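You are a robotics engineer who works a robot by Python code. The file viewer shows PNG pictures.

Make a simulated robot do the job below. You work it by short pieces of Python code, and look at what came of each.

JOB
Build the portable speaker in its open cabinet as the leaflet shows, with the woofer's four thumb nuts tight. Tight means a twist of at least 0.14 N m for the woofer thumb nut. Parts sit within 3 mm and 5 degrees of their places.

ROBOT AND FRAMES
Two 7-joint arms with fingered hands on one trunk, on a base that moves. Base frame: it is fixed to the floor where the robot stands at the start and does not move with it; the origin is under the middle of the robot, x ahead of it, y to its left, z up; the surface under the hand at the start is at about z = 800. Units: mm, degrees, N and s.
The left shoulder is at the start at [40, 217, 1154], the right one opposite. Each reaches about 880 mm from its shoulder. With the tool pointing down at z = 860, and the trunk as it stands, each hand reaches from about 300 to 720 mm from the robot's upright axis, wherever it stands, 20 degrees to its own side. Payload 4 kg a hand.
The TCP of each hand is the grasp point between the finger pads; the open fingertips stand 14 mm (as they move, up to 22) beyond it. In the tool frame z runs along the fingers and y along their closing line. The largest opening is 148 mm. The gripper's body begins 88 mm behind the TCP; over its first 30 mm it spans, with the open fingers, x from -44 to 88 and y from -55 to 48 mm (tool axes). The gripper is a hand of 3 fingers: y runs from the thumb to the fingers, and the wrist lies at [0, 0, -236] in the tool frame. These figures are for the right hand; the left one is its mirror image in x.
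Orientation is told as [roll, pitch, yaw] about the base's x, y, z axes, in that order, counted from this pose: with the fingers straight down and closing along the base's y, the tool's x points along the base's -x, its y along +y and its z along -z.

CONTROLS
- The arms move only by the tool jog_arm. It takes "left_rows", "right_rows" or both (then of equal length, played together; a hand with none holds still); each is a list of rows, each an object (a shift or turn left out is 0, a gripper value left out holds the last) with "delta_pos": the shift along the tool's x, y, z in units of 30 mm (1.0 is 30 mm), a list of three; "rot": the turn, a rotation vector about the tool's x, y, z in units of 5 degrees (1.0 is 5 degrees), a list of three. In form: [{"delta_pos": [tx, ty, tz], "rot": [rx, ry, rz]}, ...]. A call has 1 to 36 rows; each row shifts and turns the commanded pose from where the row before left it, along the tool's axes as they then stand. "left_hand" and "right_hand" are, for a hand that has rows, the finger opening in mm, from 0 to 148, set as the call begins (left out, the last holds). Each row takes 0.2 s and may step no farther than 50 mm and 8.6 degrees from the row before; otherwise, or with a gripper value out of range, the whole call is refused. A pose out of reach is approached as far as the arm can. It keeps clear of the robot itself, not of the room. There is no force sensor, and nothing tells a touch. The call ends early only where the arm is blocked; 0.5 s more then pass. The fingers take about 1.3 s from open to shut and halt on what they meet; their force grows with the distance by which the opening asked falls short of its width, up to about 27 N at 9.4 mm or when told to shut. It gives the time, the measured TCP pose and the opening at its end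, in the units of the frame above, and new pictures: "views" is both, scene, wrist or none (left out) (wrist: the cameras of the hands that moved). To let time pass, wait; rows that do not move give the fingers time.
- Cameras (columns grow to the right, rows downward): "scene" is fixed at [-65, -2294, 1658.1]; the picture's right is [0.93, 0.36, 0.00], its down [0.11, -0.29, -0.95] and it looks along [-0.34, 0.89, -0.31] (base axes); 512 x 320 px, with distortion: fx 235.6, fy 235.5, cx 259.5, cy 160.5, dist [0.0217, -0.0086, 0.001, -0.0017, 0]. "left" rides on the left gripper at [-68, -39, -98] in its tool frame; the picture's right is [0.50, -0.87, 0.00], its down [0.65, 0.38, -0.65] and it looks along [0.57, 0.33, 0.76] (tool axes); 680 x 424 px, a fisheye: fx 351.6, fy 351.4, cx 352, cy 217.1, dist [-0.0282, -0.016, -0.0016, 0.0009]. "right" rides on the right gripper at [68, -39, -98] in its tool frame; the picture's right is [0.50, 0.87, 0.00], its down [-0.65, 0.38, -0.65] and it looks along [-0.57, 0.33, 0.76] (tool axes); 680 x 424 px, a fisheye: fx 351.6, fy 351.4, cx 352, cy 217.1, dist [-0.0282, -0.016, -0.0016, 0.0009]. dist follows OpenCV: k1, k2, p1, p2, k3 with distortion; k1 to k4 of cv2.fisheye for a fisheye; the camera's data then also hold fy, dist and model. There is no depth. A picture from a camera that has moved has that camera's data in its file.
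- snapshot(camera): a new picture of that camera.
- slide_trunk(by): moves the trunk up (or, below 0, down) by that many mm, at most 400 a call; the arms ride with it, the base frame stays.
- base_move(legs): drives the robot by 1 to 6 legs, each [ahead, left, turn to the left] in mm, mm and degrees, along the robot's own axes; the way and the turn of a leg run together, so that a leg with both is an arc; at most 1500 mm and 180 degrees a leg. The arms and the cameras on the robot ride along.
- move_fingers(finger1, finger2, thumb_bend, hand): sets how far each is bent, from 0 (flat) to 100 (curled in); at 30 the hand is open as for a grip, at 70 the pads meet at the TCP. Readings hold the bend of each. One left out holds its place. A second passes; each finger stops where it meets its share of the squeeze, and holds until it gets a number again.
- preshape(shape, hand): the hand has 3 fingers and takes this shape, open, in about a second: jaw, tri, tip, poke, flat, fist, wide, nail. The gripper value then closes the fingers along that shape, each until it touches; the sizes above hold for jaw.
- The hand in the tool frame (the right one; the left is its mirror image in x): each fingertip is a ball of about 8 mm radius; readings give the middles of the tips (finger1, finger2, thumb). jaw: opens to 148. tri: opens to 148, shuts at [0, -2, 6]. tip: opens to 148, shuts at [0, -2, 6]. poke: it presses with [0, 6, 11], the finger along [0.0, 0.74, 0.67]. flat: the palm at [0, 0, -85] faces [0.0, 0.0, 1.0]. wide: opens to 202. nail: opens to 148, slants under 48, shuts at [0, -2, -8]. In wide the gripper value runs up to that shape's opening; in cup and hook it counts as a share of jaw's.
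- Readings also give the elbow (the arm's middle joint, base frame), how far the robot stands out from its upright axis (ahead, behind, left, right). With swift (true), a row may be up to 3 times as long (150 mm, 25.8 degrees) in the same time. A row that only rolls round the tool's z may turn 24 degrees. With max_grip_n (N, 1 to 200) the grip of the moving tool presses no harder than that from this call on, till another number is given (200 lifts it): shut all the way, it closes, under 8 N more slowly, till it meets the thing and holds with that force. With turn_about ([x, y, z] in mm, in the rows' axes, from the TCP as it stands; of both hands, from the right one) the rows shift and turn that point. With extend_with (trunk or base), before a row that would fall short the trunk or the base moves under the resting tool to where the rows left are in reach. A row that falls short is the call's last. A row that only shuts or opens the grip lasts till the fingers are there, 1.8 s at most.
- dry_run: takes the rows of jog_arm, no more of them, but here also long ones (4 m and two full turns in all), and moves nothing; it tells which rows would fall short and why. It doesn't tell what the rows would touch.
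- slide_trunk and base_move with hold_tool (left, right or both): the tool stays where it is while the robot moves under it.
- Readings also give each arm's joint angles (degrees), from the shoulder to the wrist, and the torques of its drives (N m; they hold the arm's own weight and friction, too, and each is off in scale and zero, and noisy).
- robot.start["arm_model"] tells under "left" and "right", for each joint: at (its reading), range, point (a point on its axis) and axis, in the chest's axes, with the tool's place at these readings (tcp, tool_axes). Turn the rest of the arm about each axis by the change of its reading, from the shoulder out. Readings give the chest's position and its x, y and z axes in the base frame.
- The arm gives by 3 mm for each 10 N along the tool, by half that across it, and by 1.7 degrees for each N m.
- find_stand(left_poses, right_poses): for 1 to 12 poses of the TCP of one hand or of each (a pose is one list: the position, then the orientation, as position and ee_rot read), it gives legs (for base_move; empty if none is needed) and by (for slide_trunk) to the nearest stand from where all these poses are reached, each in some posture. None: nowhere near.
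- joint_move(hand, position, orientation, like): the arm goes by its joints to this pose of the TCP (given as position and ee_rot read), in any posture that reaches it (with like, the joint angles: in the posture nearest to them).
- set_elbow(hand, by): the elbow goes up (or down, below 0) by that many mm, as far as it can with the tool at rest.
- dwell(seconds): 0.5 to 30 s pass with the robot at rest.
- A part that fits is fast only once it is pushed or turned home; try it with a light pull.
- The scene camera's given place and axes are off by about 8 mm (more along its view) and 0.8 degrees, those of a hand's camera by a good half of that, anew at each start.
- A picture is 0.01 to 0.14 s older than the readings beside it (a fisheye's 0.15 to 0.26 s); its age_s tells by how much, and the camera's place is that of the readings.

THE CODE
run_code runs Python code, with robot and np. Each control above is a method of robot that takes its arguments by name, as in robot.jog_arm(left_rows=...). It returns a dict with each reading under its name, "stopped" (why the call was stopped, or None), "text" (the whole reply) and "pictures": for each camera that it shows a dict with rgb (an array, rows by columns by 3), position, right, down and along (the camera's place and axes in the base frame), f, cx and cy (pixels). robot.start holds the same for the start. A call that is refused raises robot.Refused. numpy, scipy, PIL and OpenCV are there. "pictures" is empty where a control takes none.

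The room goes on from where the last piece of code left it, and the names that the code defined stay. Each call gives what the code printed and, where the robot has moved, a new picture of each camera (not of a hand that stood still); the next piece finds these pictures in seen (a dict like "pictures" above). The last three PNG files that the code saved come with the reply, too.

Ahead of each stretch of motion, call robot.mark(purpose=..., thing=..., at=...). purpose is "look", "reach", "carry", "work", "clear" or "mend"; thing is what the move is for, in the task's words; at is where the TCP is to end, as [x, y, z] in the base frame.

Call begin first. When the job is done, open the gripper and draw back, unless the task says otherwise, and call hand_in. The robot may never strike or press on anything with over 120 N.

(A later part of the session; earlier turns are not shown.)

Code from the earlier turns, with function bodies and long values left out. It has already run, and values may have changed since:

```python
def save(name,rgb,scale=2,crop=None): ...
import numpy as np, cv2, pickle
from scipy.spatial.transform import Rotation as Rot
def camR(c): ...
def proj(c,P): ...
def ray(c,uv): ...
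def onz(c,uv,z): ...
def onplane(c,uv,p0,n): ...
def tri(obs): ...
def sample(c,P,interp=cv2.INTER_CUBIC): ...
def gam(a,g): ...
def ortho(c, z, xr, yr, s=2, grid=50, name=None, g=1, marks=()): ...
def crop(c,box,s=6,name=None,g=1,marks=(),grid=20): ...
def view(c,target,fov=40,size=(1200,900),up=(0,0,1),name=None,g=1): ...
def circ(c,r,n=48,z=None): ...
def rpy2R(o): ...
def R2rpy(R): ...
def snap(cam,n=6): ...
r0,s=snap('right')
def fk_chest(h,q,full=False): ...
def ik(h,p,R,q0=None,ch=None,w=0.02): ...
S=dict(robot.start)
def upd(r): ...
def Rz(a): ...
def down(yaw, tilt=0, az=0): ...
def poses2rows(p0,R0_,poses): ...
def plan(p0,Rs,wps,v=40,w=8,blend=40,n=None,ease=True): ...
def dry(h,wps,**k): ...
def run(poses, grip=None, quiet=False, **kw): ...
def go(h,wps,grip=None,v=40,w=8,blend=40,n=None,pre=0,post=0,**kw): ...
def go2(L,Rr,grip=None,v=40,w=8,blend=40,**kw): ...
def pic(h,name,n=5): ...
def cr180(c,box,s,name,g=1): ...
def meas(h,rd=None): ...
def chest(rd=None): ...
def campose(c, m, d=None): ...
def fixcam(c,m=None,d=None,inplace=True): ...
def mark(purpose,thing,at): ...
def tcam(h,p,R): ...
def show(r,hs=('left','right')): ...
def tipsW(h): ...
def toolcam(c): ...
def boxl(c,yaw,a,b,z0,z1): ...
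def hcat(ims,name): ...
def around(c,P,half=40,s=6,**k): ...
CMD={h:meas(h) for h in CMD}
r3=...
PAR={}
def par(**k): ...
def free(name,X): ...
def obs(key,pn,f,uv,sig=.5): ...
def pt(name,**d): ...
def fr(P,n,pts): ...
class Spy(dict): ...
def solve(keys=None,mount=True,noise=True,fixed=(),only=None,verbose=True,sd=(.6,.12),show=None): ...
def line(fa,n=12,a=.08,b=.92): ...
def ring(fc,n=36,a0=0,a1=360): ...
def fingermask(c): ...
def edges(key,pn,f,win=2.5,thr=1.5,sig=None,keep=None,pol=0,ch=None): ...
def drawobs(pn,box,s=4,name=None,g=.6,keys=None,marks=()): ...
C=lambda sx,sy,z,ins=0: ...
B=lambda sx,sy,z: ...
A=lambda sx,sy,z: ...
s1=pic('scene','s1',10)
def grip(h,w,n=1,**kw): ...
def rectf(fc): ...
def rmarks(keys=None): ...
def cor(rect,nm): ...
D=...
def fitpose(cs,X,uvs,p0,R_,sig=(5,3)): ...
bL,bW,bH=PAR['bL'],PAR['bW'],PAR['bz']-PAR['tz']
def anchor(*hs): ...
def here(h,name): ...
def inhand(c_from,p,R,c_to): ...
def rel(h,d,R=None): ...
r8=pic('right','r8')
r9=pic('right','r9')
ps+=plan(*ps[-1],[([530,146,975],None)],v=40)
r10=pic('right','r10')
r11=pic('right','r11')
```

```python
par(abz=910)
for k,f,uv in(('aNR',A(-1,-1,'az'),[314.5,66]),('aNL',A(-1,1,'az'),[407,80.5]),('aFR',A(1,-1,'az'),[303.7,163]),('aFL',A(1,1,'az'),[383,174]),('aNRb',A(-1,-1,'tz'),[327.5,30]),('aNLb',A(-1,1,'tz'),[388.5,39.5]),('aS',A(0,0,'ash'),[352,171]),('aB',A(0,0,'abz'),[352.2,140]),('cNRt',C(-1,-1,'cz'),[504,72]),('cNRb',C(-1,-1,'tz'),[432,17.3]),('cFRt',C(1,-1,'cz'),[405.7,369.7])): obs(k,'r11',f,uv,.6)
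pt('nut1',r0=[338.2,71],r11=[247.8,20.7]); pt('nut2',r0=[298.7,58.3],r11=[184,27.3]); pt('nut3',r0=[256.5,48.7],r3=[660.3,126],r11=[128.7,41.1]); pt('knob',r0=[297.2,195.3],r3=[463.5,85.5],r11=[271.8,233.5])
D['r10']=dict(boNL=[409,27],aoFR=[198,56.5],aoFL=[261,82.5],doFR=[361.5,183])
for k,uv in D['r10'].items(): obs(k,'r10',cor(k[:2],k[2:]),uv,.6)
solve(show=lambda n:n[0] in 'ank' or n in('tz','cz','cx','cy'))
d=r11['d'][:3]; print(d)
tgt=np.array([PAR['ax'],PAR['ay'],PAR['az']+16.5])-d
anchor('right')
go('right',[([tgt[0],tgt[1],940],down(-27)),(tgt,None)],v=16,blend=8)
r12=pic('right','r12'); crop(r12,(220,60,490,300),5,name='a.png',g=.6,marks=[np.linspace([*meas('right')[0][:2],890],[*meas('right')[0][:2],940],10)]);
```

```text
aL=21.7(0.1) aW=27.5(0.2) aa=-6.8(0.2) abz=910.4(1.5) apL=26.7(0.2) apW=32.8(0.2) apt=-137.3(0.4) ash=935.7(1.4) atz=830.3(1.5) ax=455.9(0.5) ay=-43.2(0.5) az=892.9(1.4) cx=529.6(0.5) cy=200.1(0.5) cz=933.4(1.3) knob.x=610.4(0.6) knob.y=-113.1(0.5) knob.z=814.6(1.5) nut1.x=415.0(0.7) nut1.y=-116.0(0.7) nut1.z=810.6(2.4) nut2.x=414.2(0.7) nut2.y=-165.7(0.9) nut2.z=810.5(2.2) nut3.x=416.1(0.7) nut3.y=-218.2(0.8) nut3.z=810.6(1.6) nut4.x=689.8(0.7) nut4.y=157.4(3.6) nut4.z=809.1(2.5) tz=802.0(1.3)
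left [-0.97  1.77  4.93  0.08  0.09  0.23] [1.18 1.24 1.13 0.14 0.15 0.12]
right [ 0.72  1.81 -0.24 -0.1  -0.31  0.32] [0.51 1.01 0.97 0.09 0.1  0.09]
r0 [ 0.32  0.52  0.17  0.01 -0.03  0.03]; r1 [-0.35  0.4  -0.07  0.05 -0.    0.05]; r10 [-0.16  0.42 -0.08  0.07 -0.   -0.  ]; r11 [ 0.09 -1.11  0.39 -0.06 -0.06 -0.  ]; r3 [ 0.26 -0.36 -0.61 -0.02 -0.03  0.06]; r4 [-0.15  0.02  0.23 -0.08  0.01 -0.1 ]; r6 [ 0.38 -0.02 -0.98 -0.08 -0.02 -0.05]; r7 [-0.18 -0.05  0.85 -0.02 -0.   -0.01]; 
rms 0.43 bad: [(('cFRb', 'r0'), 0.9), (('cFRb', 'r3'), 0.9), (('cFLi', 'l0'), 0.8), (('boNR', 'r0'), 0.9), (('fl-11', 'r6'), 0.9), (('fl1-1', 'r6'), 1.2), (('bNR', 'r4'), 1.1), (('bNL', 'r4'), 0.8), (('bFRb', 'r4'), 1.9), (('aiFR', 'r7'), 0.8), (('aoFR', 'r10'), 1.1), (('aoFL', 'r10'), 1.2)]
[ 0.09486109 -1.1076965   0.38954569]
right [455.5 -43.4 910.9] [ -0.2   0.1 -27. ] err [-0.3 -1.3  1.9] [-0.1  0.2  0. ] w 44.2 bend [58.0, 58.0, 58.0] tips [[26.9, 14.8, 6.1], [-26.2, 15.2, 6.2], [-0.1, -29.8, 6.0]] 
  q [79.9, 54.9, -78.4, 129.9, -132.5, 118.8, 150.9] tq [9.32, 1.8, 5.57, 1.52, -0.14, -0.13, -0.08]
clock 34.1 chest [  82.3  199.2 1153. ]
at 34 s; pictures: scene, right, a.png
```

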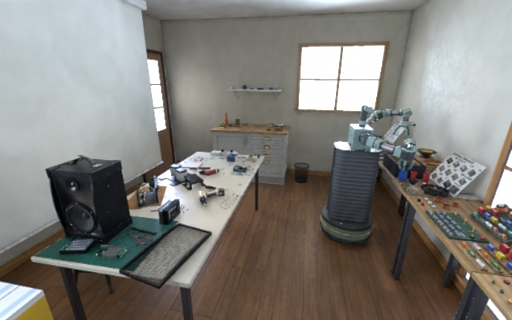

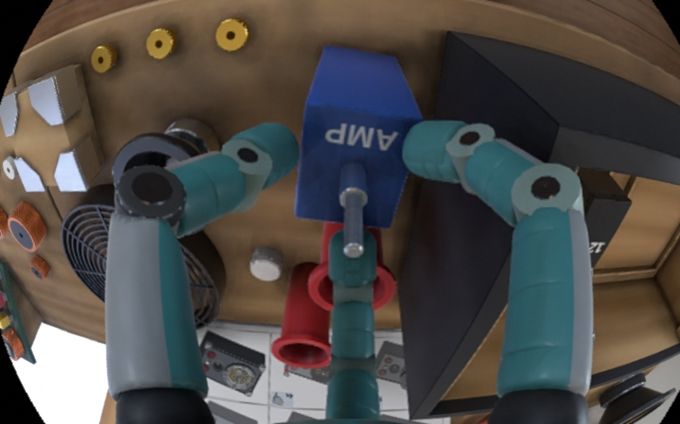

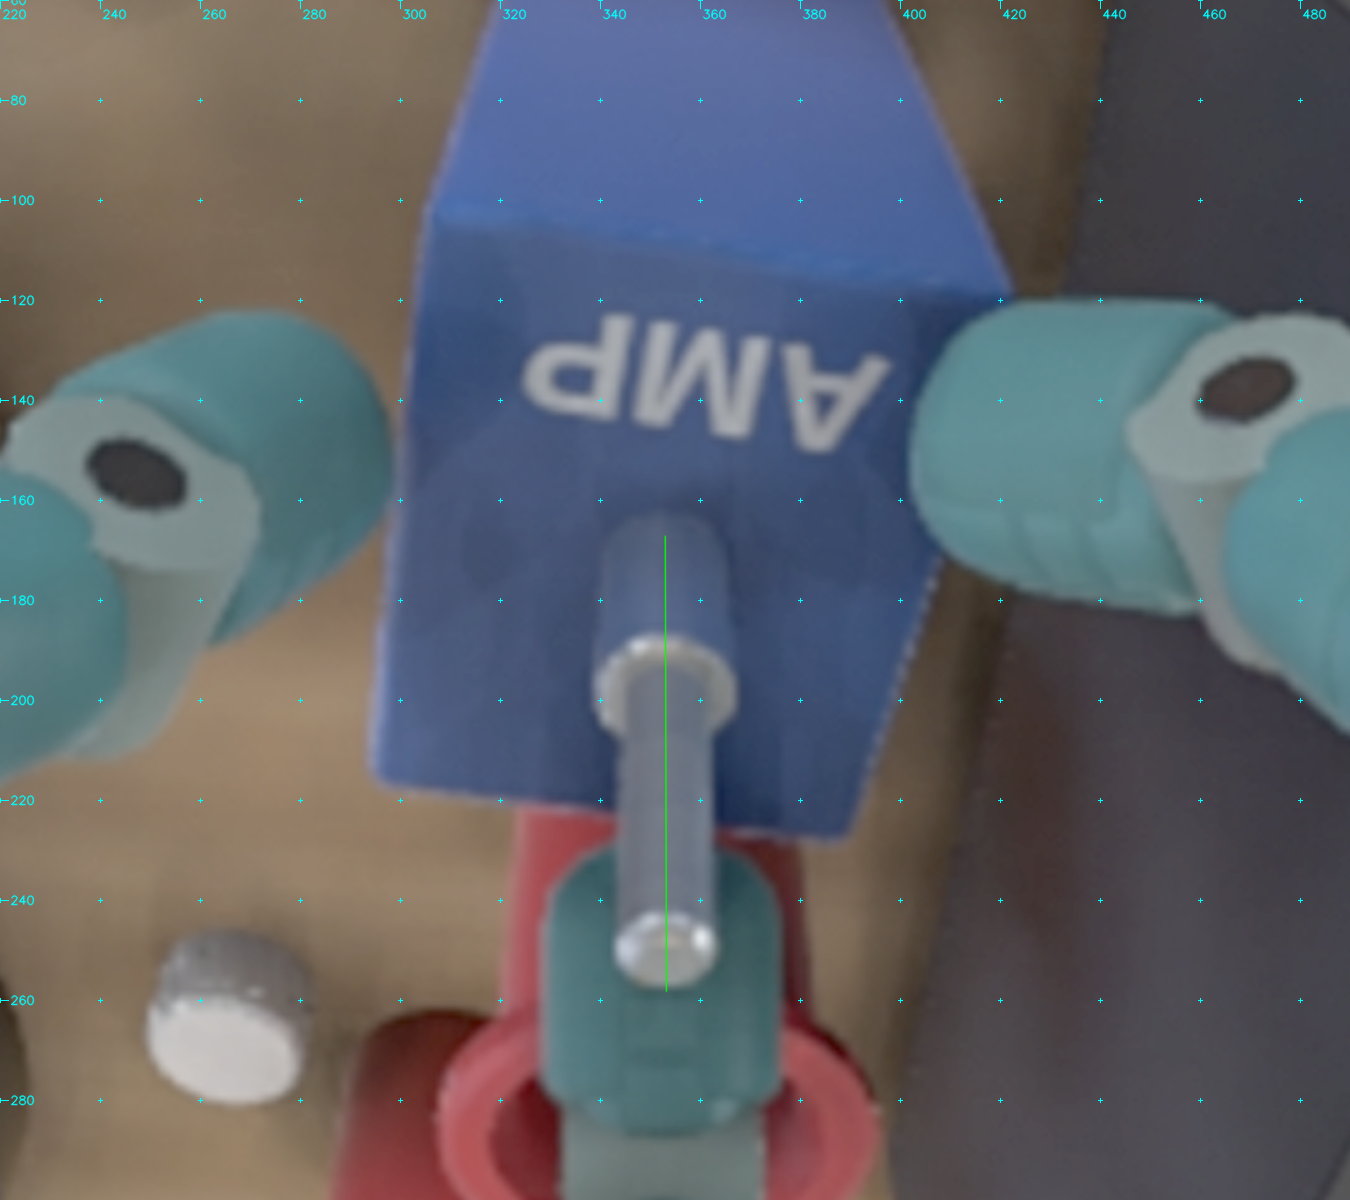

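```python
run({'right':[rel('right',[0,0,-1.5])]},quiet=True) if False else None
grip('right',0)
r13=pic('right','r13'); crop(r13,(220,30,490,300),5,name='a.png',g=.6,marks=[np.linspace([*meas('right')[0][:2],890],[*meas('right')[0][:2],940],10)]);
```

```text
right [455.9 -43.6 911.3] [ -0.2   0.1 -27. ] err [ 0.1 -1.6  2.3] [-0.1  0.2  0. ] w 3.7 bend [67.0, 68.0, 70.0] tips [[11.3, 6.1, 6.9], [-11.3, 4.5, 7.1], [-0.4, -9.9, 6.9]] 
  q [80.0, 54.9, -78.4, 129.8, -132.5, 118.8, 150.9] tq [9.28, 0.85, 5.74, 1.63, -0.02, -0.18, -0.06]
clock 35.8 chest [  82.2  199.2 1153. ]
at 36 s; pictures: scene, right, a.png
```

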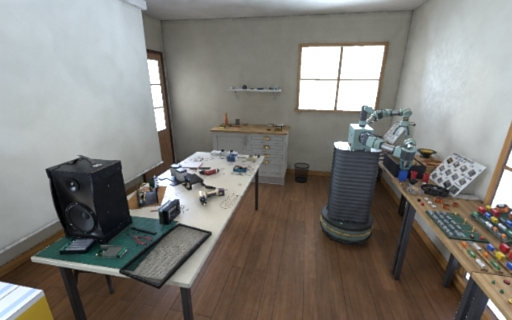

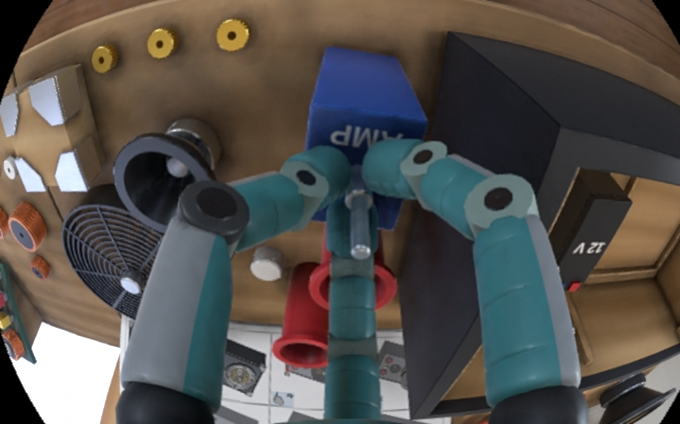

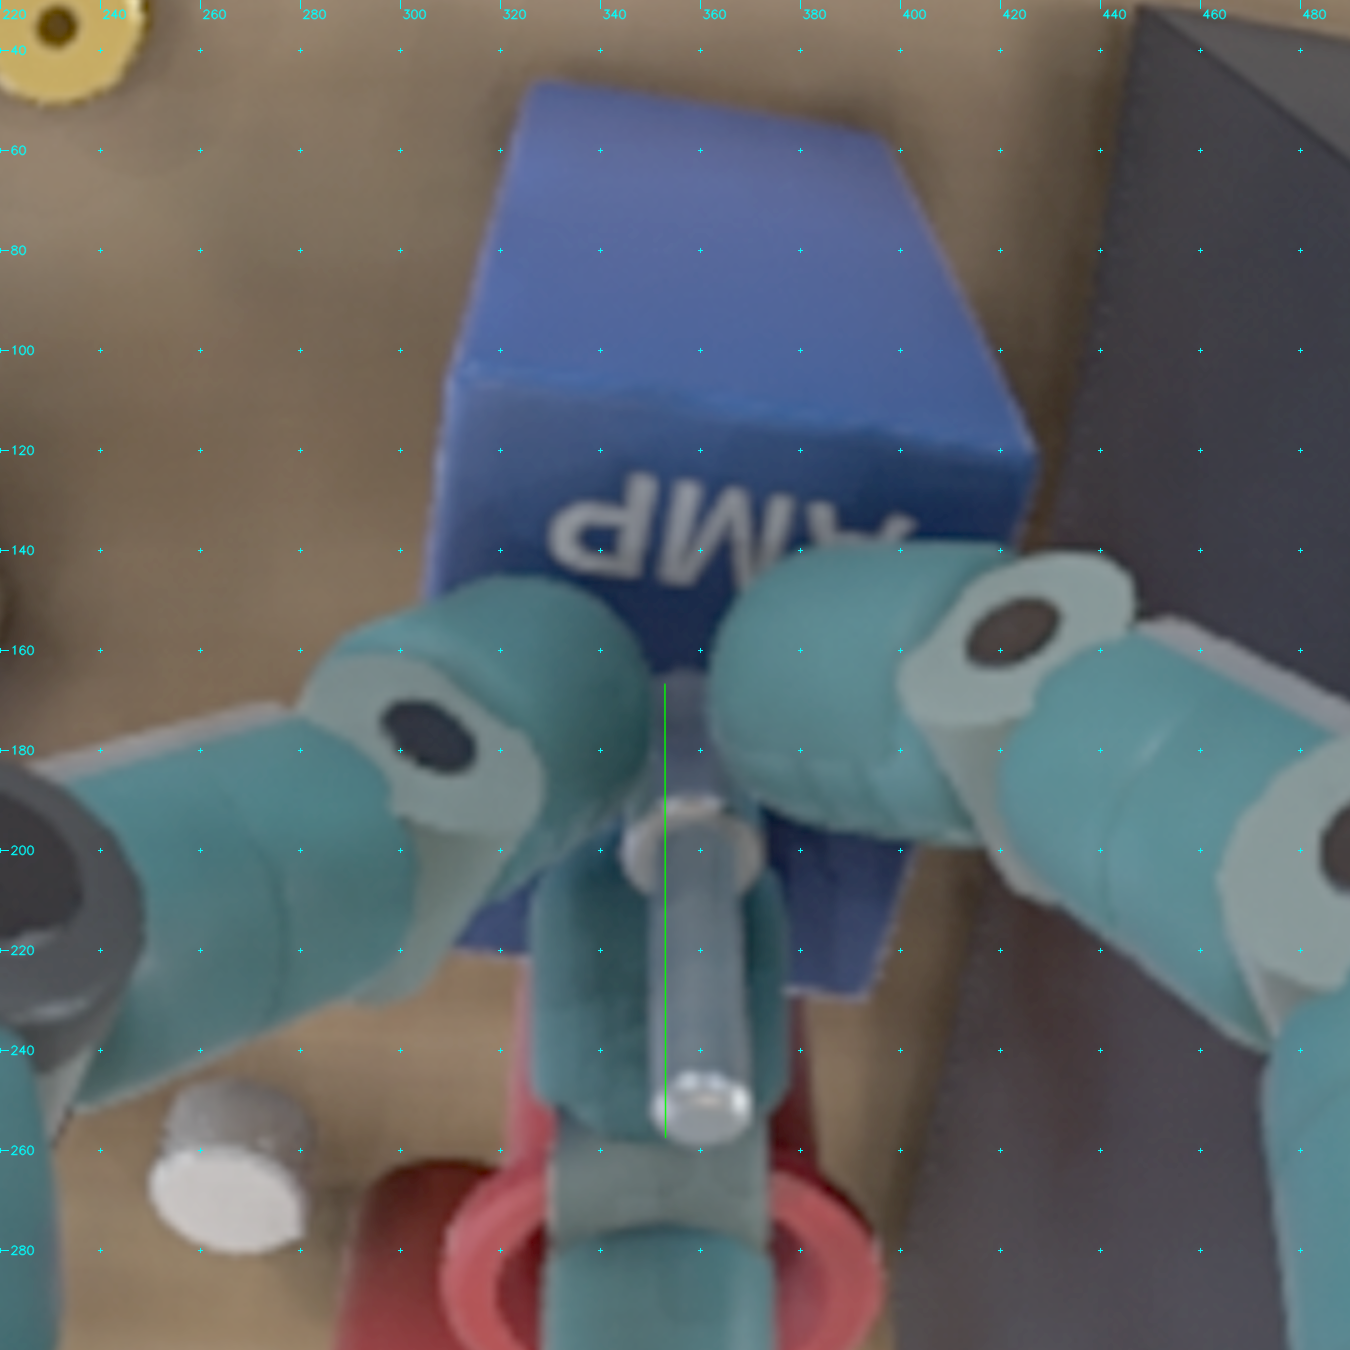

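```python
anchor('right')
wp=[([455.9,-43.4,1000],down(-27)),([462,-32,1062],None),([529.6,62.8,1066],down(-20.2)),([529.6,62.8,1030],None)]
r=dry('right',wp+[([529.6,62.8,920],None)])
if 'every row' in r['text']:
    mark('carry','amp',[529.6,62.8,923])
    go('right',wp,v=30,blend=25)
    r14=pic('right','r14'); crop(r14,(220,0,490,270),5,name='a.png',g=.6)
```

```text
13 rows: every row is in reach
right fingertips at the last pose, as now bent (base frame): [[502.0, 158.0, 912.0], [524.0, 153.0, 912.0], [510.0, 140.0, 912.0]]
right [ 528.3   62.5 1029.2] [  0.   -0.1 -20.5] err [-1.3 -0.3 -0.8] [-0.  -0.1 -0.3] w 0.1 bend [70.0, 70.0, 70.0] tips [[6.0, 4.4, 5.9], [-5.0, 5.0, 6.1], [0.0, -1.5, 4.3]] 
  q [96.9, 33.3, -77.7, 109.0, -126.1, 129.4, 141.2] tq [13.3, -0.39, 6.46, -0.81, -0.08, -0.12, -0.1]
clock 39.4 chest [  82.7  199.8 1153.2]
at 39 s; pictures: scene, right, a.png
```

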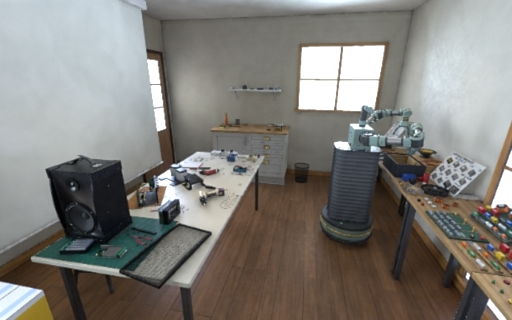

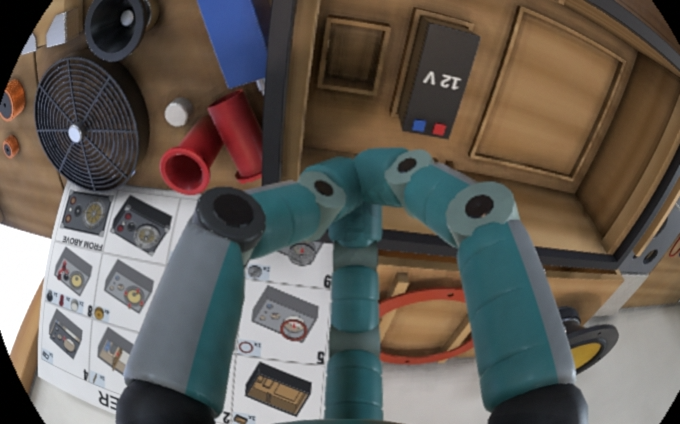

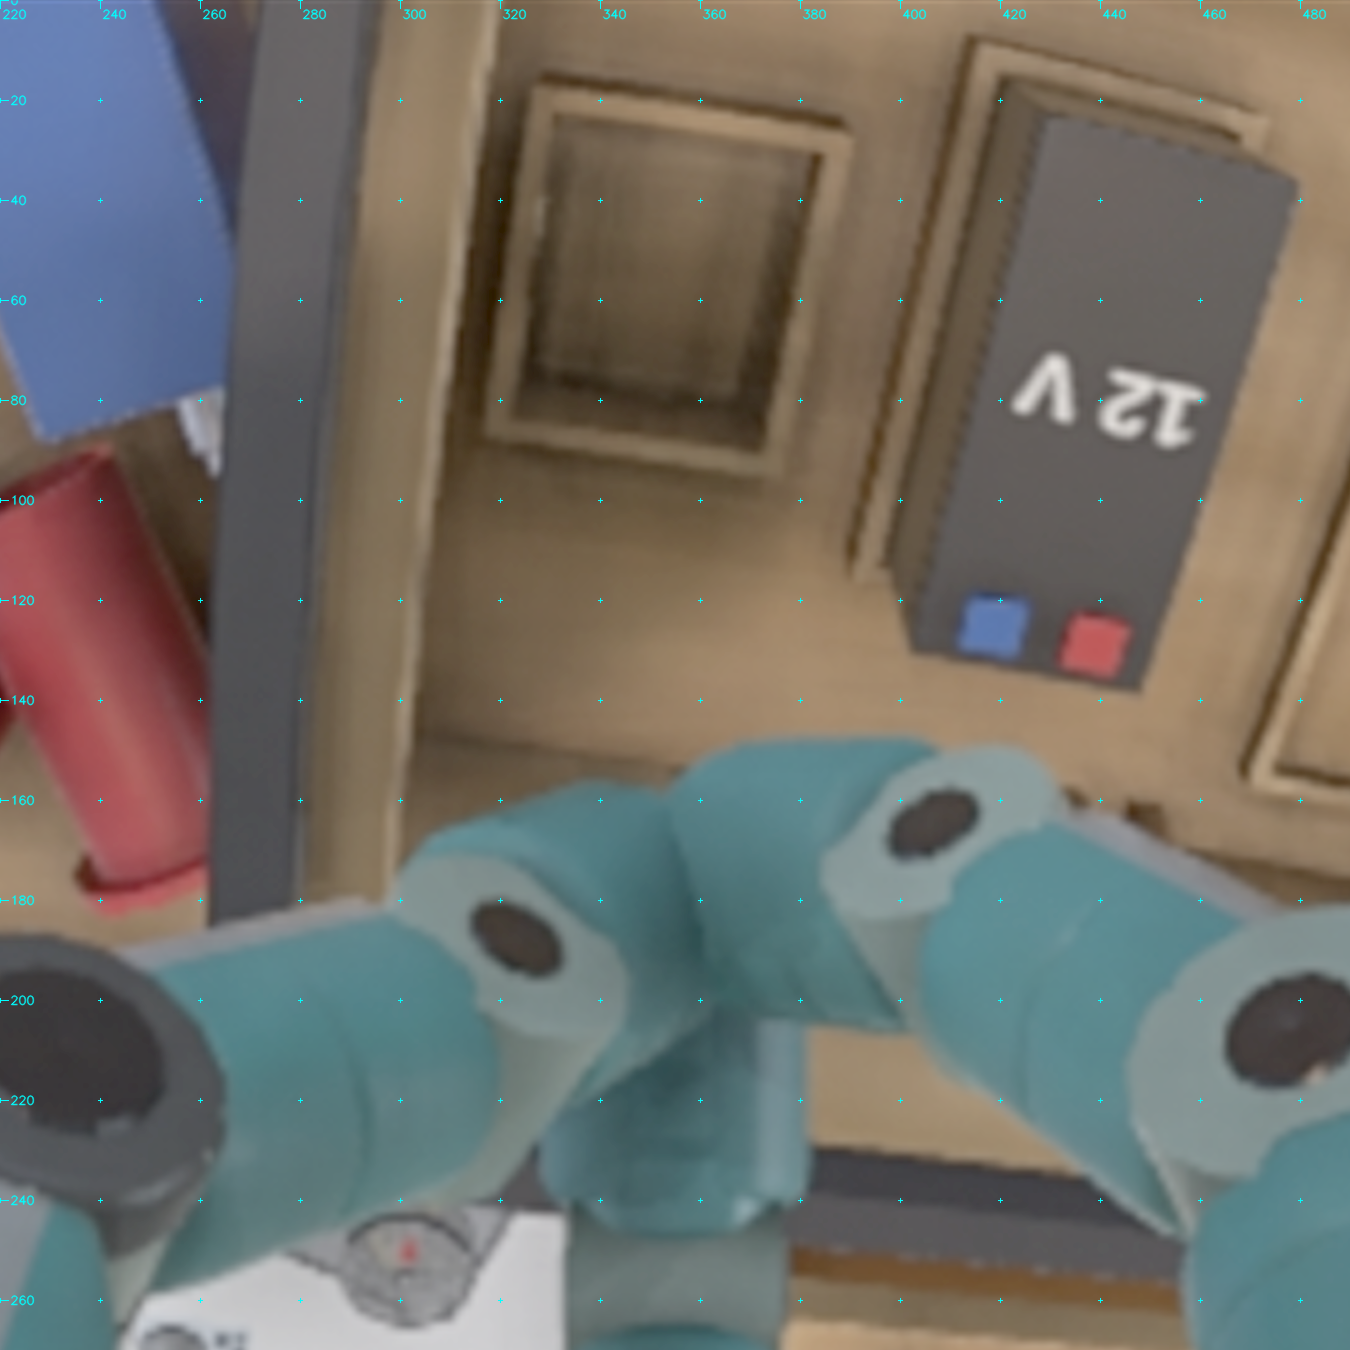

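```python
D['r14']=dict(aoNR=[326.5,16.5],aoNL=[391,27.3],aoFR=[316.7,87.3],aoFL=[376.3,96],aiNL=[382.7,30.3],aiNR=[331,22.7],boNR=[415,8.7],boNL=[474.5,24],doFR=[470.3,157.5])
for k,uv in D['r14'].items(): obs(k,'r14',cor(k[:2],k[2:]),uv,.6)
solve(verbose=False)
crop(r14,(20,0,300,220),5,name='a.png',g=.6)
hcat([ortho(r14,802,(400,700),(-200,30),3.3,grid=20,g=.7),ortho(r14,845,(400,700),(-200,30),3.3,grid=20,g=.7)],'b.png')
s2=pic('scene','s2',10); hcat([crop(s1,(385,155,455,205),12,g=.7),crop(s2,(385,155,455,205),12,g=.7)],'c.png')
```

```text
at 39 s; pictures: a.png, b.png, c.png
```

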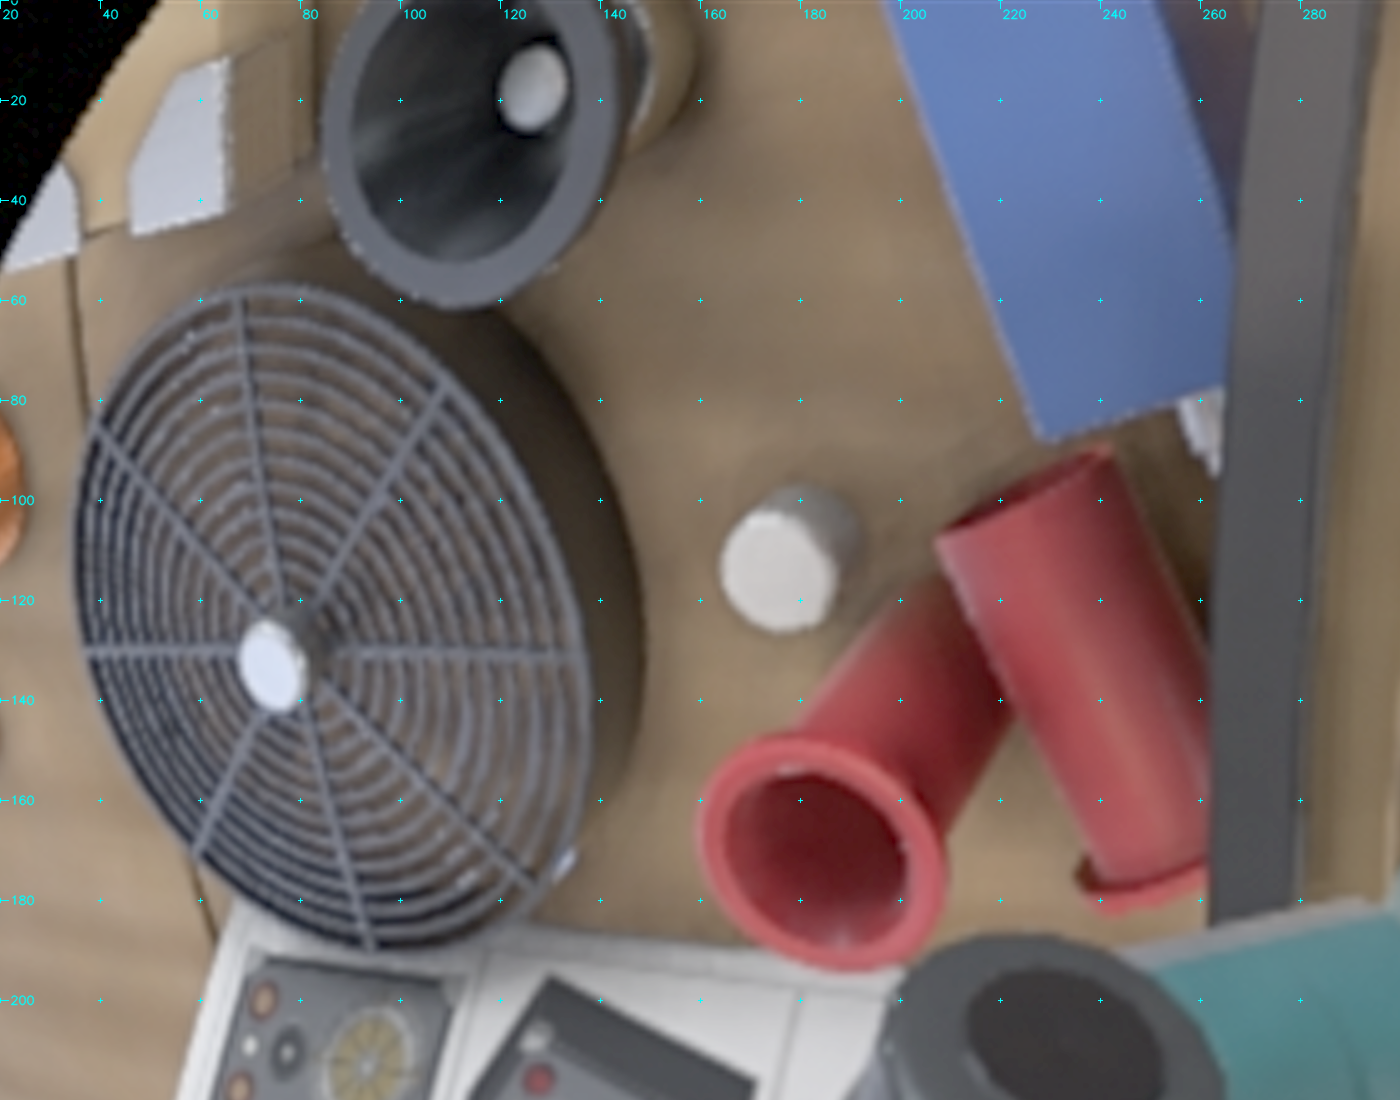

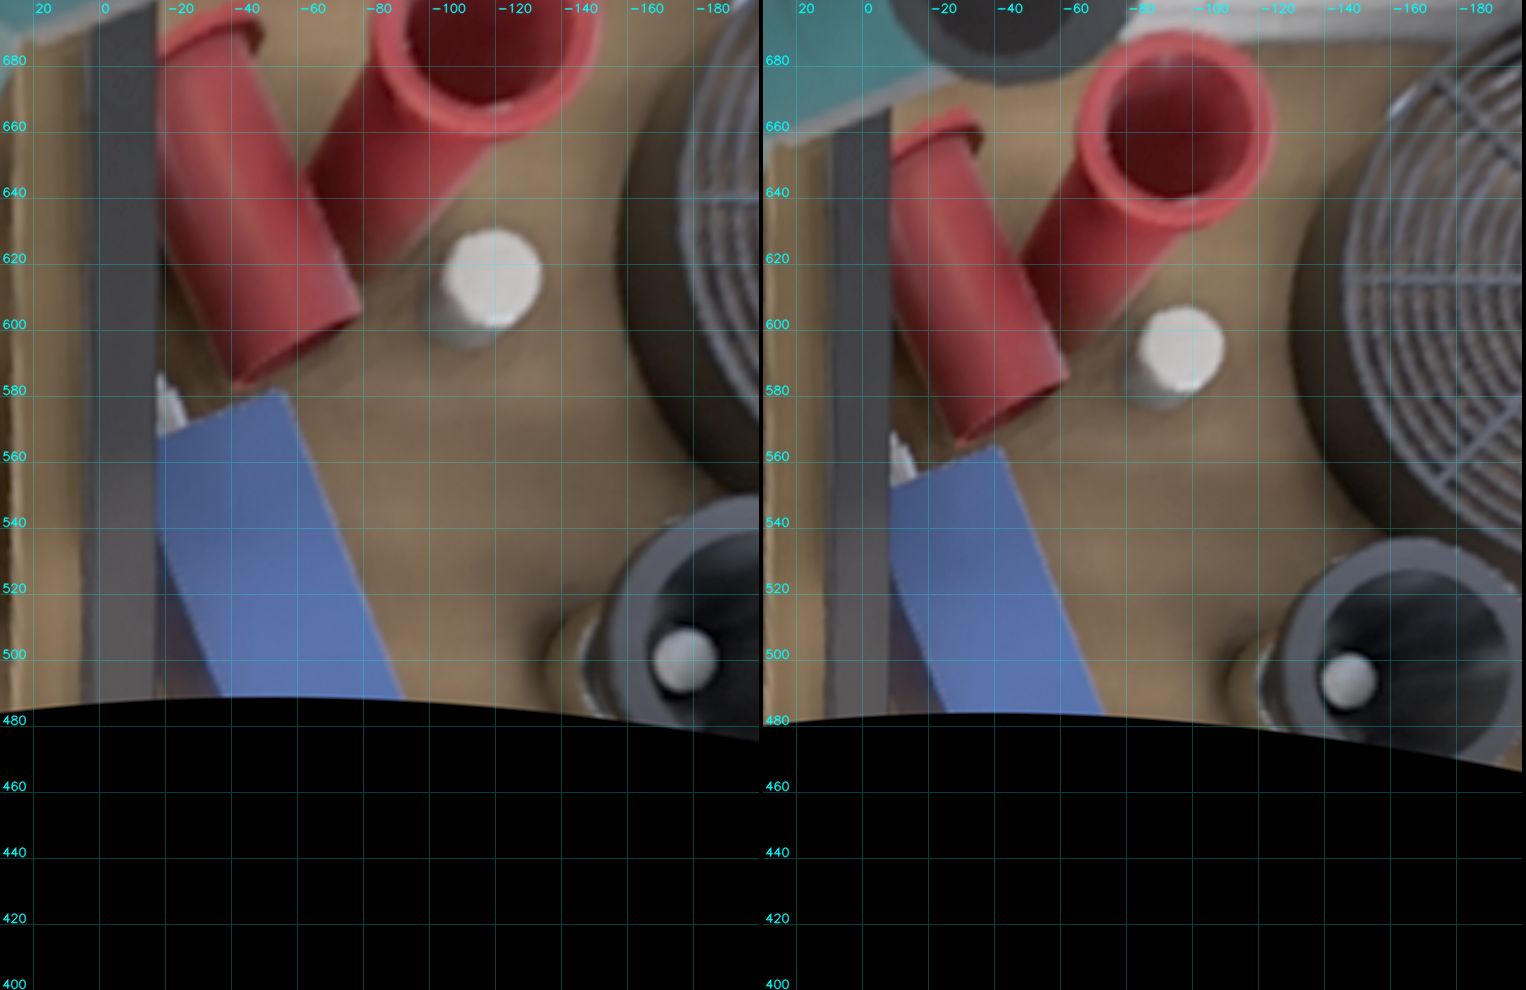

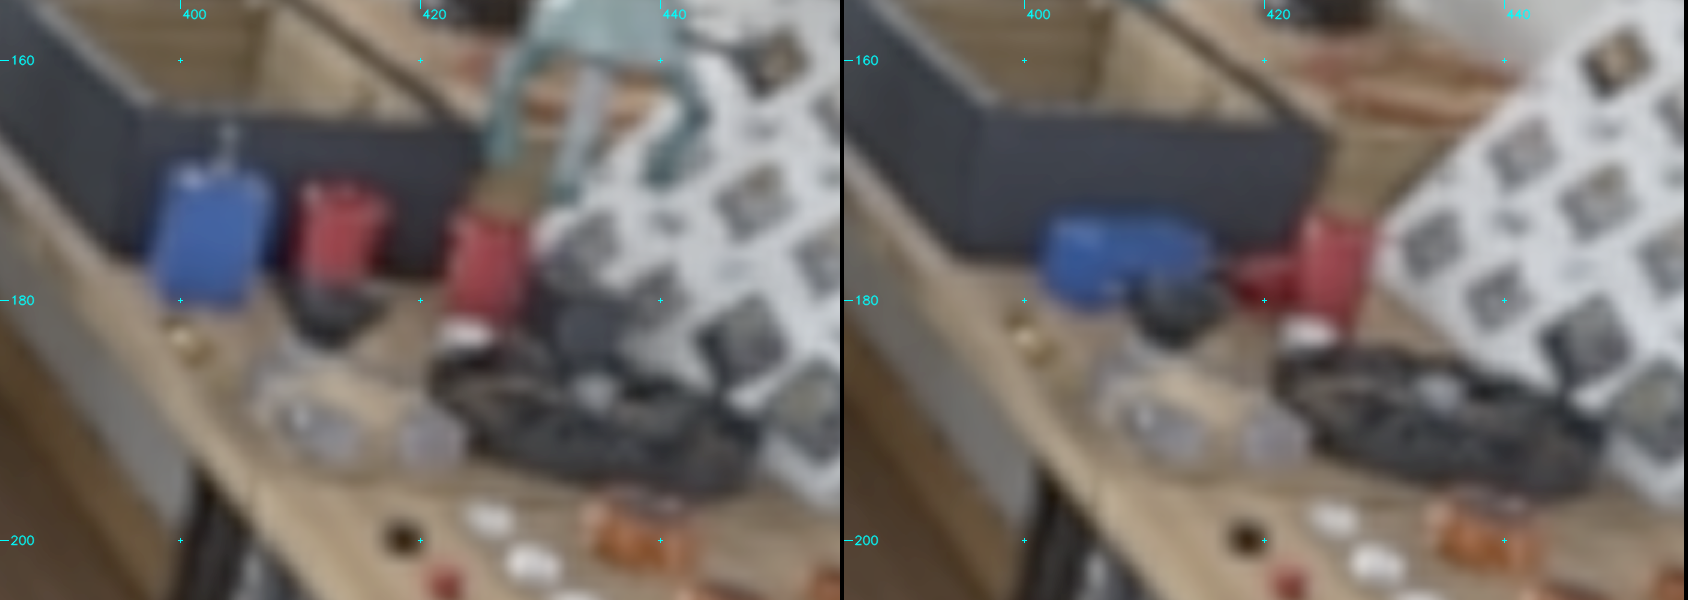

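```python
n=np.array([1,0,0.])
for c,uv in((r0,[[132.5,110],[111,186]]),(r3,[[203.5,139.5],[114.5,188]]),(r10,[[213.5,142.3],[122.5,188]]),(r11,[[247.3,154.8],[152,188]]),(r13,[[305.5,177],[216,204]]),(r14,[[323.3,188],[232,208]])):
    print(c['tips'][2],onplane(toolcam(c),uv,[8,0,0],n).round(1)[:,1:].tolist())
tc=toolcam(r11)
# silhouette of the thumb in its own plane
def planeview(c,name,s=8):
    tc=toolcam(c); ys=np.arange(-100,20,1/s); zs=np.arange(-110,30,1/s); Y,Z=np.meshgrid(ys,zs)
    im=np.ascontiguousarray(gam(sample(tc,np.stack([np.full_like(Y,4),Y,Z],-1)),.6))
    for y in range(-100,20,10): cv2.line(im,((y+100)*s,0),((y+100)*s,im.shape[0]),(255,255,0),1); cv2.putText(im,str(y),((y+100)*s+2,12),0,.4,(255,255,0),1)
    for z in range(-110,30,10): cv2.line(im,(0,(z+110)*s),(im.shape[1],(z+110)*s),(255,255,0),1); cv2.putText(im,str(z),(2,(z+110)*s-2),0,.4,(255,255,0),1)
    return im
hcat([planeview(c,None,5) for c in(r0,r11,r13)],'a.png')
print(onz(r14,[[228,88.5],[197,0],[250.5,0],[266.5,50],[264.5,77]],857).round(1))
```

```text
[-0.1, -81.5, 6.1] [[-80.0, -14.3], [-68.1, -45.2]]
[0.1, -49.1, 5.2] [[-53.5, -14.5], [-66.0, -46.2]]
[0.3, -43.5, 5.8] [[-52.2, -12.5], [-66.0, -43.4]]
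[-0.1, -29.8, 6.0] [[-40.2, -12.0], [-58.4, -39.7]]
[-0.4, -9.9, 6.9] [[-21.2, -11.5], [-42.3, -37.4]]
[0.0, -1.5, 4.3] [[-14.7, -14.4], [-37.6, -37.4]]
[[560.4 -37.8 857. ]
 [482.2 -67.8 857. ]
 [483.  -22.6 857. ]
 [524.3  -6.3 857. ]
 [547.8  -6.4 857. ]]
at 39 s; pictures: a.png
```

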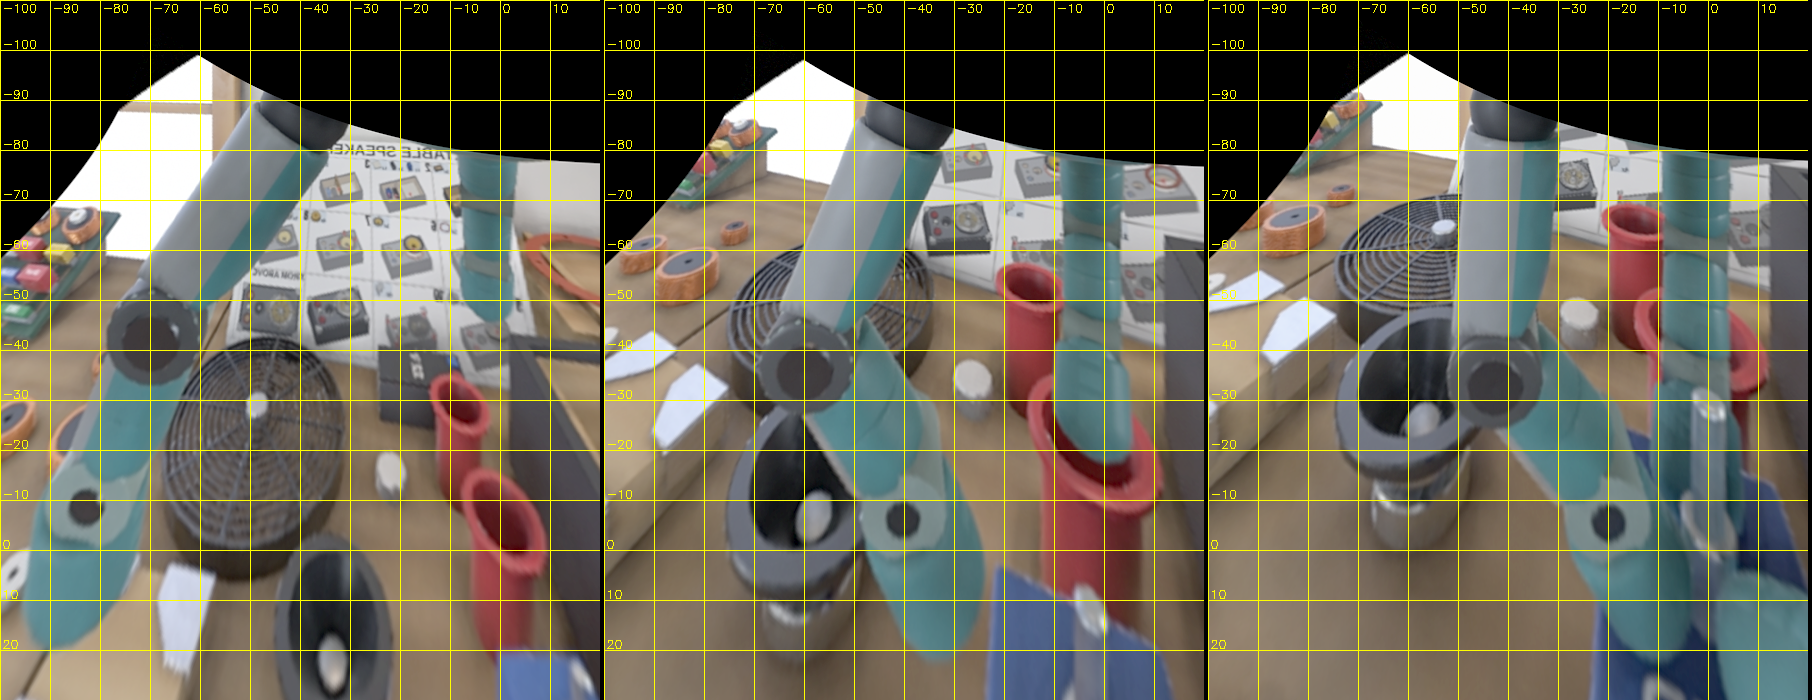

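```python
lib6=r'''
FT=np.array([[2,5,15,-14,38,-37],[10,6.5,22,-11,43,-37],[30,6,41,-12,59,-39],[43.5,6,52,-12,66,-43],[49,5.5,54,-13,67,-45],[65,6,67,-13,69,-45],[82,6,81,-13,69,-44],[109,-12,95,-25,72,-48]])
def handpts(h,rs,FT=FT):
    # rs: radii of finger1, finger2, thumb -> points (tool frame), radii, labels
    sx=1 if h=='right' else -1; P=[];Rr=[];Lb=[]
    for r,dv,nm in zip(rs,([.866*sx,.5],[-.866*sx,.5],[0,-1]),('f1','f2','th')):
        z,dr,dz,kr,kz=[np.interp(r,FT[:,0],FT[:,i]) for i in range(1,6)]
        ch=[(r,z,8),(dr,dz,9.5),(kr,kz,10.5),(40,-92,11)]
        for j in range(3):
            for s in np.linspace(0,1,6):
                a=np.array(ch[j])*(1-s)+np.array(ch[j+1])*s; P.append([dv[0]*a[0],dv[1]*a[0],a[1]]); Rr.append(a[2]); Lb.append(nm+str(j))
    for z in(-95,-110,-130,-160,-200,-236):
        for a in np.radians(np.arange(0,360,30)): P.append([40*np.cos(a),40*np.sin(a),z]); Rr.append(10); Lb.append('palm')
    P.append([0,0,-95]);Rr.append(10);Lb.append('palm')
    for x in(58,80):
        for y in(-47,-28):
            for z in(-96,-120): P.append([sx*x,y,z]); Rr.append(8); Lb.append('cam')
    return np.array(P),np.array(Rr),Lb
def sdbox(c,hs,R=np.eye(3)):
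    def f(X):
        q=np.abs((X-np.array(c))@R)-np.array(hs); return np.linalg.norm(np.maximum(q,0),axis=1)+np.minimum(q.max(1),0)
    return f
def sdcyl(c,r,hh,R=np.eye(3)):
    def f(X):
        Y=(X-np.array(c))@R; q=np.stack([np.hypot(Y[:,0],Y[:,1])-r,np.abs(Y[:,2])-hh],1); return np.linalg.norm(np.maximum(q,0),axis=1)+np.minimum(q.max(1),0)
    return f
def clear(h,p,R,rs,ob,top=4,FT=FT,pr=True):
    P,Rr,Lb=handpts(h,rs,FT); X=np.array(p)+P@R.T; out=[]
    for n,f in ob.items():
        d=f(X)-Rr; i=d.argmin(); out.append((round(float(d[i]),1),n,Lb[i]))
    out.sort()
    if pr: print(out[:top])
    return out
def r2b(r): return 30+(82-r)/1.85
def rot(ax,a): return Rot.from_rotvec(np.array(ax,float)/np.linalg.norm(ax)*np.radians(a)).as_matrix()
def fingers(h,f1,f2,th):
    r=upd(robot.move_fingers(finger1=f1,finger2=f2,thumb_bend=th,hand=h)); show(r,(h,)); return r
def cabinet():
    x,y,W,L,z=PAR['cx'],PAR['cy'],PAR['cW'],PAR['cL'],PAR['cz']; zc=(z+802)/2; hz=(z-802)/2
    return dict(wR=sdbox([x,y-L+6,zc],[W,6,hz]),wL=sdbox([x,y+L-6,zc],[W,6,hz]),wN=sdbox([x-W+6,y,zc],[6,L,hz]),wF=sdbox([x+W-6,y,zc],[6,L,hz]),
      ledR=sdbox([x,y-L+18,911],[W-12,7,10]),ledL=sdbox([x,y+L-18,911],[W-12,7,10]),table=sdbox([680,200,782],[300,900,20]))
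'''
open('lib6.py','w').write(lib6); exec(lib6)
aaz=21.2; av=Rz(aaz)[:,0]; an=Rz(aaz)[:,1]; a0=np.array([467.8,-50.5,829.5])
OB=cabinet(); OB.update(tweeter=sdcyl([500,-160,830],38,28),port2=sdcyl([637,-77,842],27,41),nut1=sdcyl([415,-116,806],11,5))
ampsd=sdbox(a0+45.5*av,[45.5,21.6,27.5],Rz(aaz))
def agrasp(s,tau,lean,yf=13.5,depth=17):
    R=rot(av,lean)@rot(an,-tau)@down(180+aaz)
    # midpoint between the two fingertips at first touch
    m=a0+s*av-an*(21.6+7.5)+[0,0,27.5-depth]
    return m-R@[0,yf,6],R
for s in(30,38):
  for tau in(0,15,25):
    for lean in(0,6,12):
        p,R=agrasp(s,tau,lean); print(s,tau,lean,p.round(0),R[:,2].round(2),end=' '); clear('right',p,R,(33,33,50),dict(OB,amp=ampsd),3)
```

```text
30 0 0 [501. -54. 846.] [ 0.  0. -1.] [(-8.7, 'wR', 'th1'), (2.5, 'amp', 'f10'), (5.7, 'ledR', 'th1')]
30 0 6 [502. -55. 847.] [-0.04  0.1  -0.99] [(-3.3, 'wR', 'th1'), (2.5, 'amp', 'f10'), (7.8, 'ledR', 'th1')]
30 0 12 [502. -56. 849.] [-0.08  0.19 -0.98] [(2.4, 'amp', 'f20'), (2.8, 'wR', 'th1'), (13.8, 'ledR', 'th1')]
30 15 0 [500. -55. 846.] [ 0.24  0.09 -0.97] [(-3.9, 'wR', 'th1'), (2.5, 'amp', 'f20'), (10.6, 'ledR', 'th1')]
30 15 6 [500. -55. 847.] [ 0.2   0.19 -0.96] [(1.3, 'wR', 'th1'), (1.7, 'amp', 'f20'), (12.5, 'ledR', 'th1')]
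30 15 12 [501. -56. 848.] [ 0.17  0.28 -0.94] [(0.9, 'amp', 'f20'), (7.2, 'wR', 'th1'), (18.2, 'ledR', 'th1')]
30 25 0 [499. -55. 845.] [ 0.39  0.15 -0.91] [(-0.9, 'wR', 'th1'), (2.5, 'amp', 'f20'), (14.8, 'ledR', 'th1')]
30 25 6 [499. -56. 847.] [ 0.36  0.24 -0.9 ] [(1.2, 'amp', 'f20'), (4.0, 'wR', 'th1'), (15.8, 'ledR', 'th1')]
30 25 12 [500. -56. 848.] [ 0.33  0.33 -0.89] [(-0.1, 'amp', 'f20'), (9.7, 'wR', 'th1'), (17.6, 'table', 'f20')]
38 0 0 [509. -51. 846.] [ 0.  0. -1.] [(-11.6, 'wR', 'th1'), (2.5, 'amp', 'f10'), (3.6, 'ledR', 'th1')]
38 0 6 [509. -52. 847.] [-0.04  0.1  -0.99] [(-6.2, 'wR', 'th1'), (2.5, 'amp', 'f10'), (4.9, 'ledR', 'th1')]
38 0 12 [509. -53. 849.] [-0.08  0.19 -0.98] [(-0.1, 'wR', 'th1'), (2.4, 'amp', 'f20'), (10.9, 'ledR', 'th1')]
38 15 0 [507. -52. 846.] [ 0.24  0.09 -0.97] [(-6.8, 'wR', 'th1'), (2.5, 'amp', 'f20'), (8.3, 'ledR', 'th1')]
38 15 6 [508. -52. 847.] [ 0.2   0.19 -0.96] [(-1.6, 'wR', 'th1'), (1.7, 'amp', 'f20'), (9.7, 'ledR', 'th1')]
38 15 12 [508. -53. 848.] [ 0.17  0.28 -0.94] [(0.9, 'amp', 'f20'), (4.3, 'wR', 'th1'), (15.3, 'ledR', 'th1')]
38 25 0 [507. -52. 845.] [ 0.39  0.15 -0.91] [(-3.8, 'wR', 'th1'), (2.5, 'amp', 'f20'), (12.5, 'ledR', 'th1')]
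38 25 6 [507. -53. 847.] [ 0.36  0.24 -0.9 ] [(1.1, 'wR', 'th1'), (1.2, 'amp', 'f20'), (13.0, 'ledR', 'th1')]
38 25 12 [507. -54. 848.] [ 0.33  0.33 -0.89] [(-0.1, 'amp', 'f20'), (6.8, 'wR', 'th1'), (17.6, 'table', 'f20')]
at 39 s; pictures: none, as the robot has not moved
```

```python
gp,gR=agrasp(30,20,10,depth=21); print(gp,R2rpy(gR)); clear('right',gp,gR,(33,33,50),dict(OB,amp=ampsd))
Ra=np.stack([[0,0,-1],an,av],1); 
qg,e=ik('right',gp,gR,[80,55,-78,128,-132,118,-70]); print('grasp',qg,e)
def track(h,poses,q):
    worst=0; qs=[]
    for p,R in poses:
        q,e=ik(h,p,R,q); worst=max(worst,e); qs.append(q)
    qs=np.array(qs); print(' worst',worst,'end',qs[-1],'min',qs.min(0),'max',qs.max(0)); return qs[-1]
def withobj(po,Ro,po0,Ro0,p,R):
    M=Ro@Ro0.T; return np.array(po)+M@(p-po0),M@R
for phi in(30,50,70,90):
    hp,hR=withobj([480,-50,945],Rz(phi),a0,Ra,gp,gR); print(phi,hp.round(0),hR[:,2].round(2))
    track('right',plan(gp,gR,[(gp+[0,-20,70],None),(hp,hR)]),qg)
    lR=Rz(phi)@rot([1,0,0],-12)@down(90); lp=np.array([480,-50,945+85])
    ql=track('left',plan(*meas('left'),[(lp+[0,0,80],lR),(lp,lR)]),S['left_joint angles'])
    iR=rot([1,0,0],-12)@down(90)
    track('left',plan(lp,lR,[([515,70,1040],iR),([515,70,900],iR)]),ql)
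print(iR[:,2])
```

```text
[499.92603423 -56.0416235  843.89674987] [ -10.62758414   19.68349808 -162.41644157]
[(0.8, 'amp', 'f20'), (6.5, 'wR', 'th1'), (15.9, 'table', 'f20'), (17.7, 'ledR', 'th1')]
grasp [  61.    66.8  -73.7  126.9 -132.4   78.5  -71.9] 0.0
30 [476. -72. 973.] [0.72 0.6  0.34]
 worst 17.5 end [  79.    75.5 -140.8  120.8  -84.3  -84.6  -85. ] min [  49.7   67.6 -145.   120.8 -162.   -84.6 -112.3] max [118.8  99.6 -68.7 139.  -75.5  82.4 -34.2]
 worst 0 end [  98.2  -19.2  -78.6   74.3 -127.2  110.1   88.6] min [  98.2  -19.7 -106.2   70.  -127.2  110.1  -88.8] max [ 122.3   44.   -75.    94.7 -106.2  121.8   88.6]
 worst 0 end [  83.5    1.8  -86.    91.5 -126.4   98.4   59.2] min [  83.5  -17.4  -86.    76.1 -126.4   98.4   55.6] max [  98.1    1.8  -78.4   91.6 -117.9  110.    86.2]
50 [484. -72. 973.] [0.47 0.81 0.34]
 worst 92.9 end [ 165.9  145.  -145.   118.7  -70.8   75.  -170. ] min [  50.6   67.7 -145.   118.  -130.7    8.1 -170. ] max [165.9 145.  -68.4 132.4 -26.4  82.4 -73. ]
 worst 0 end [ 101.2  -20.6  -81.8   74.1 -126.3  109.6  110.1] min [ 101.2  -21.  -106.2   69.8 -128.7  109.6  -88.9] max [ 122.3   44.2  -74.3   96.3 -107.1  121.7  110.1]
 worst 0 end [  86.2    1.9  -89.4   91.5 -122.    94.    61.4] min [  86.2  -19.2  -89.4   75.5 -125.7   94.    57.2] max [ 101.1    1.9  -81.4   91.6 -114.   109.2  107.8]
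70 [491. -69. 973.] [0.16 0.93 0.34]
 worst 73.7 end [   8.4   19.4   29.8  106.6  -90.   105.5 -170. ] min [  -8.7   19.4  -73.   106.  -130.7   27.6 -170. ] max [ 65.6  87.7  29.8 128.9 -34.7 105.5 -73. ]
 worst 7.9 end [ 108.6  -21.   -90.    74.4 -114.8  101.7  134.3] min [ 106.6  -21.  -106.3   68.7 -131.9  101.6  -89.2] max [ 122.4   44.3  -74.1   98.  -105.5  124.6  134.3]
 worst 2.4 end [  92.3    1.5  -97.4   91.5 -111.9   83.8   65.6] min [  92.3  -21.   -97.4   73.9 -114.7   83.8   60.3] max [ 108.5    1.8  -89.2   91.6 -103.5  101.9  131.2]
90 [497. -64. 973.] [-0.16  0.93  0.34]
 worst 104.6 end [  16.6   20.    24.2   98.6  -90.   120.1 -170. ] min [   7.7   20.   -73.    98.6 -130.7   43.3 -170. ] max [ 65.5  83.3  24.2 128.  -40.3 120.1 -73. ]
 worst 102.9 end [ 129.5  -21.  -109.8   95.3  -93.3   64.3 -170. ] min [ 122.   -21.  -109.8   84.  -109.3   64.2 -170. ] max [136.   44.  -96.7  96.4 -90.  121.5 -94.4]
 worst 109.0 end [ 135.2  -21.  -145.   103.5 -162.   -19.9 -149.3] min [ 131.1  -21.  -145.    89.6 -162.   -49.  -170. ] max [ 149.   -19.8 -111.3  114.9  -91.2   60.8  -90.1]
[ 0.         -0.20791169 -0.9781476 ]
at 39 s; pictures: none, as the robot has not moved
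```

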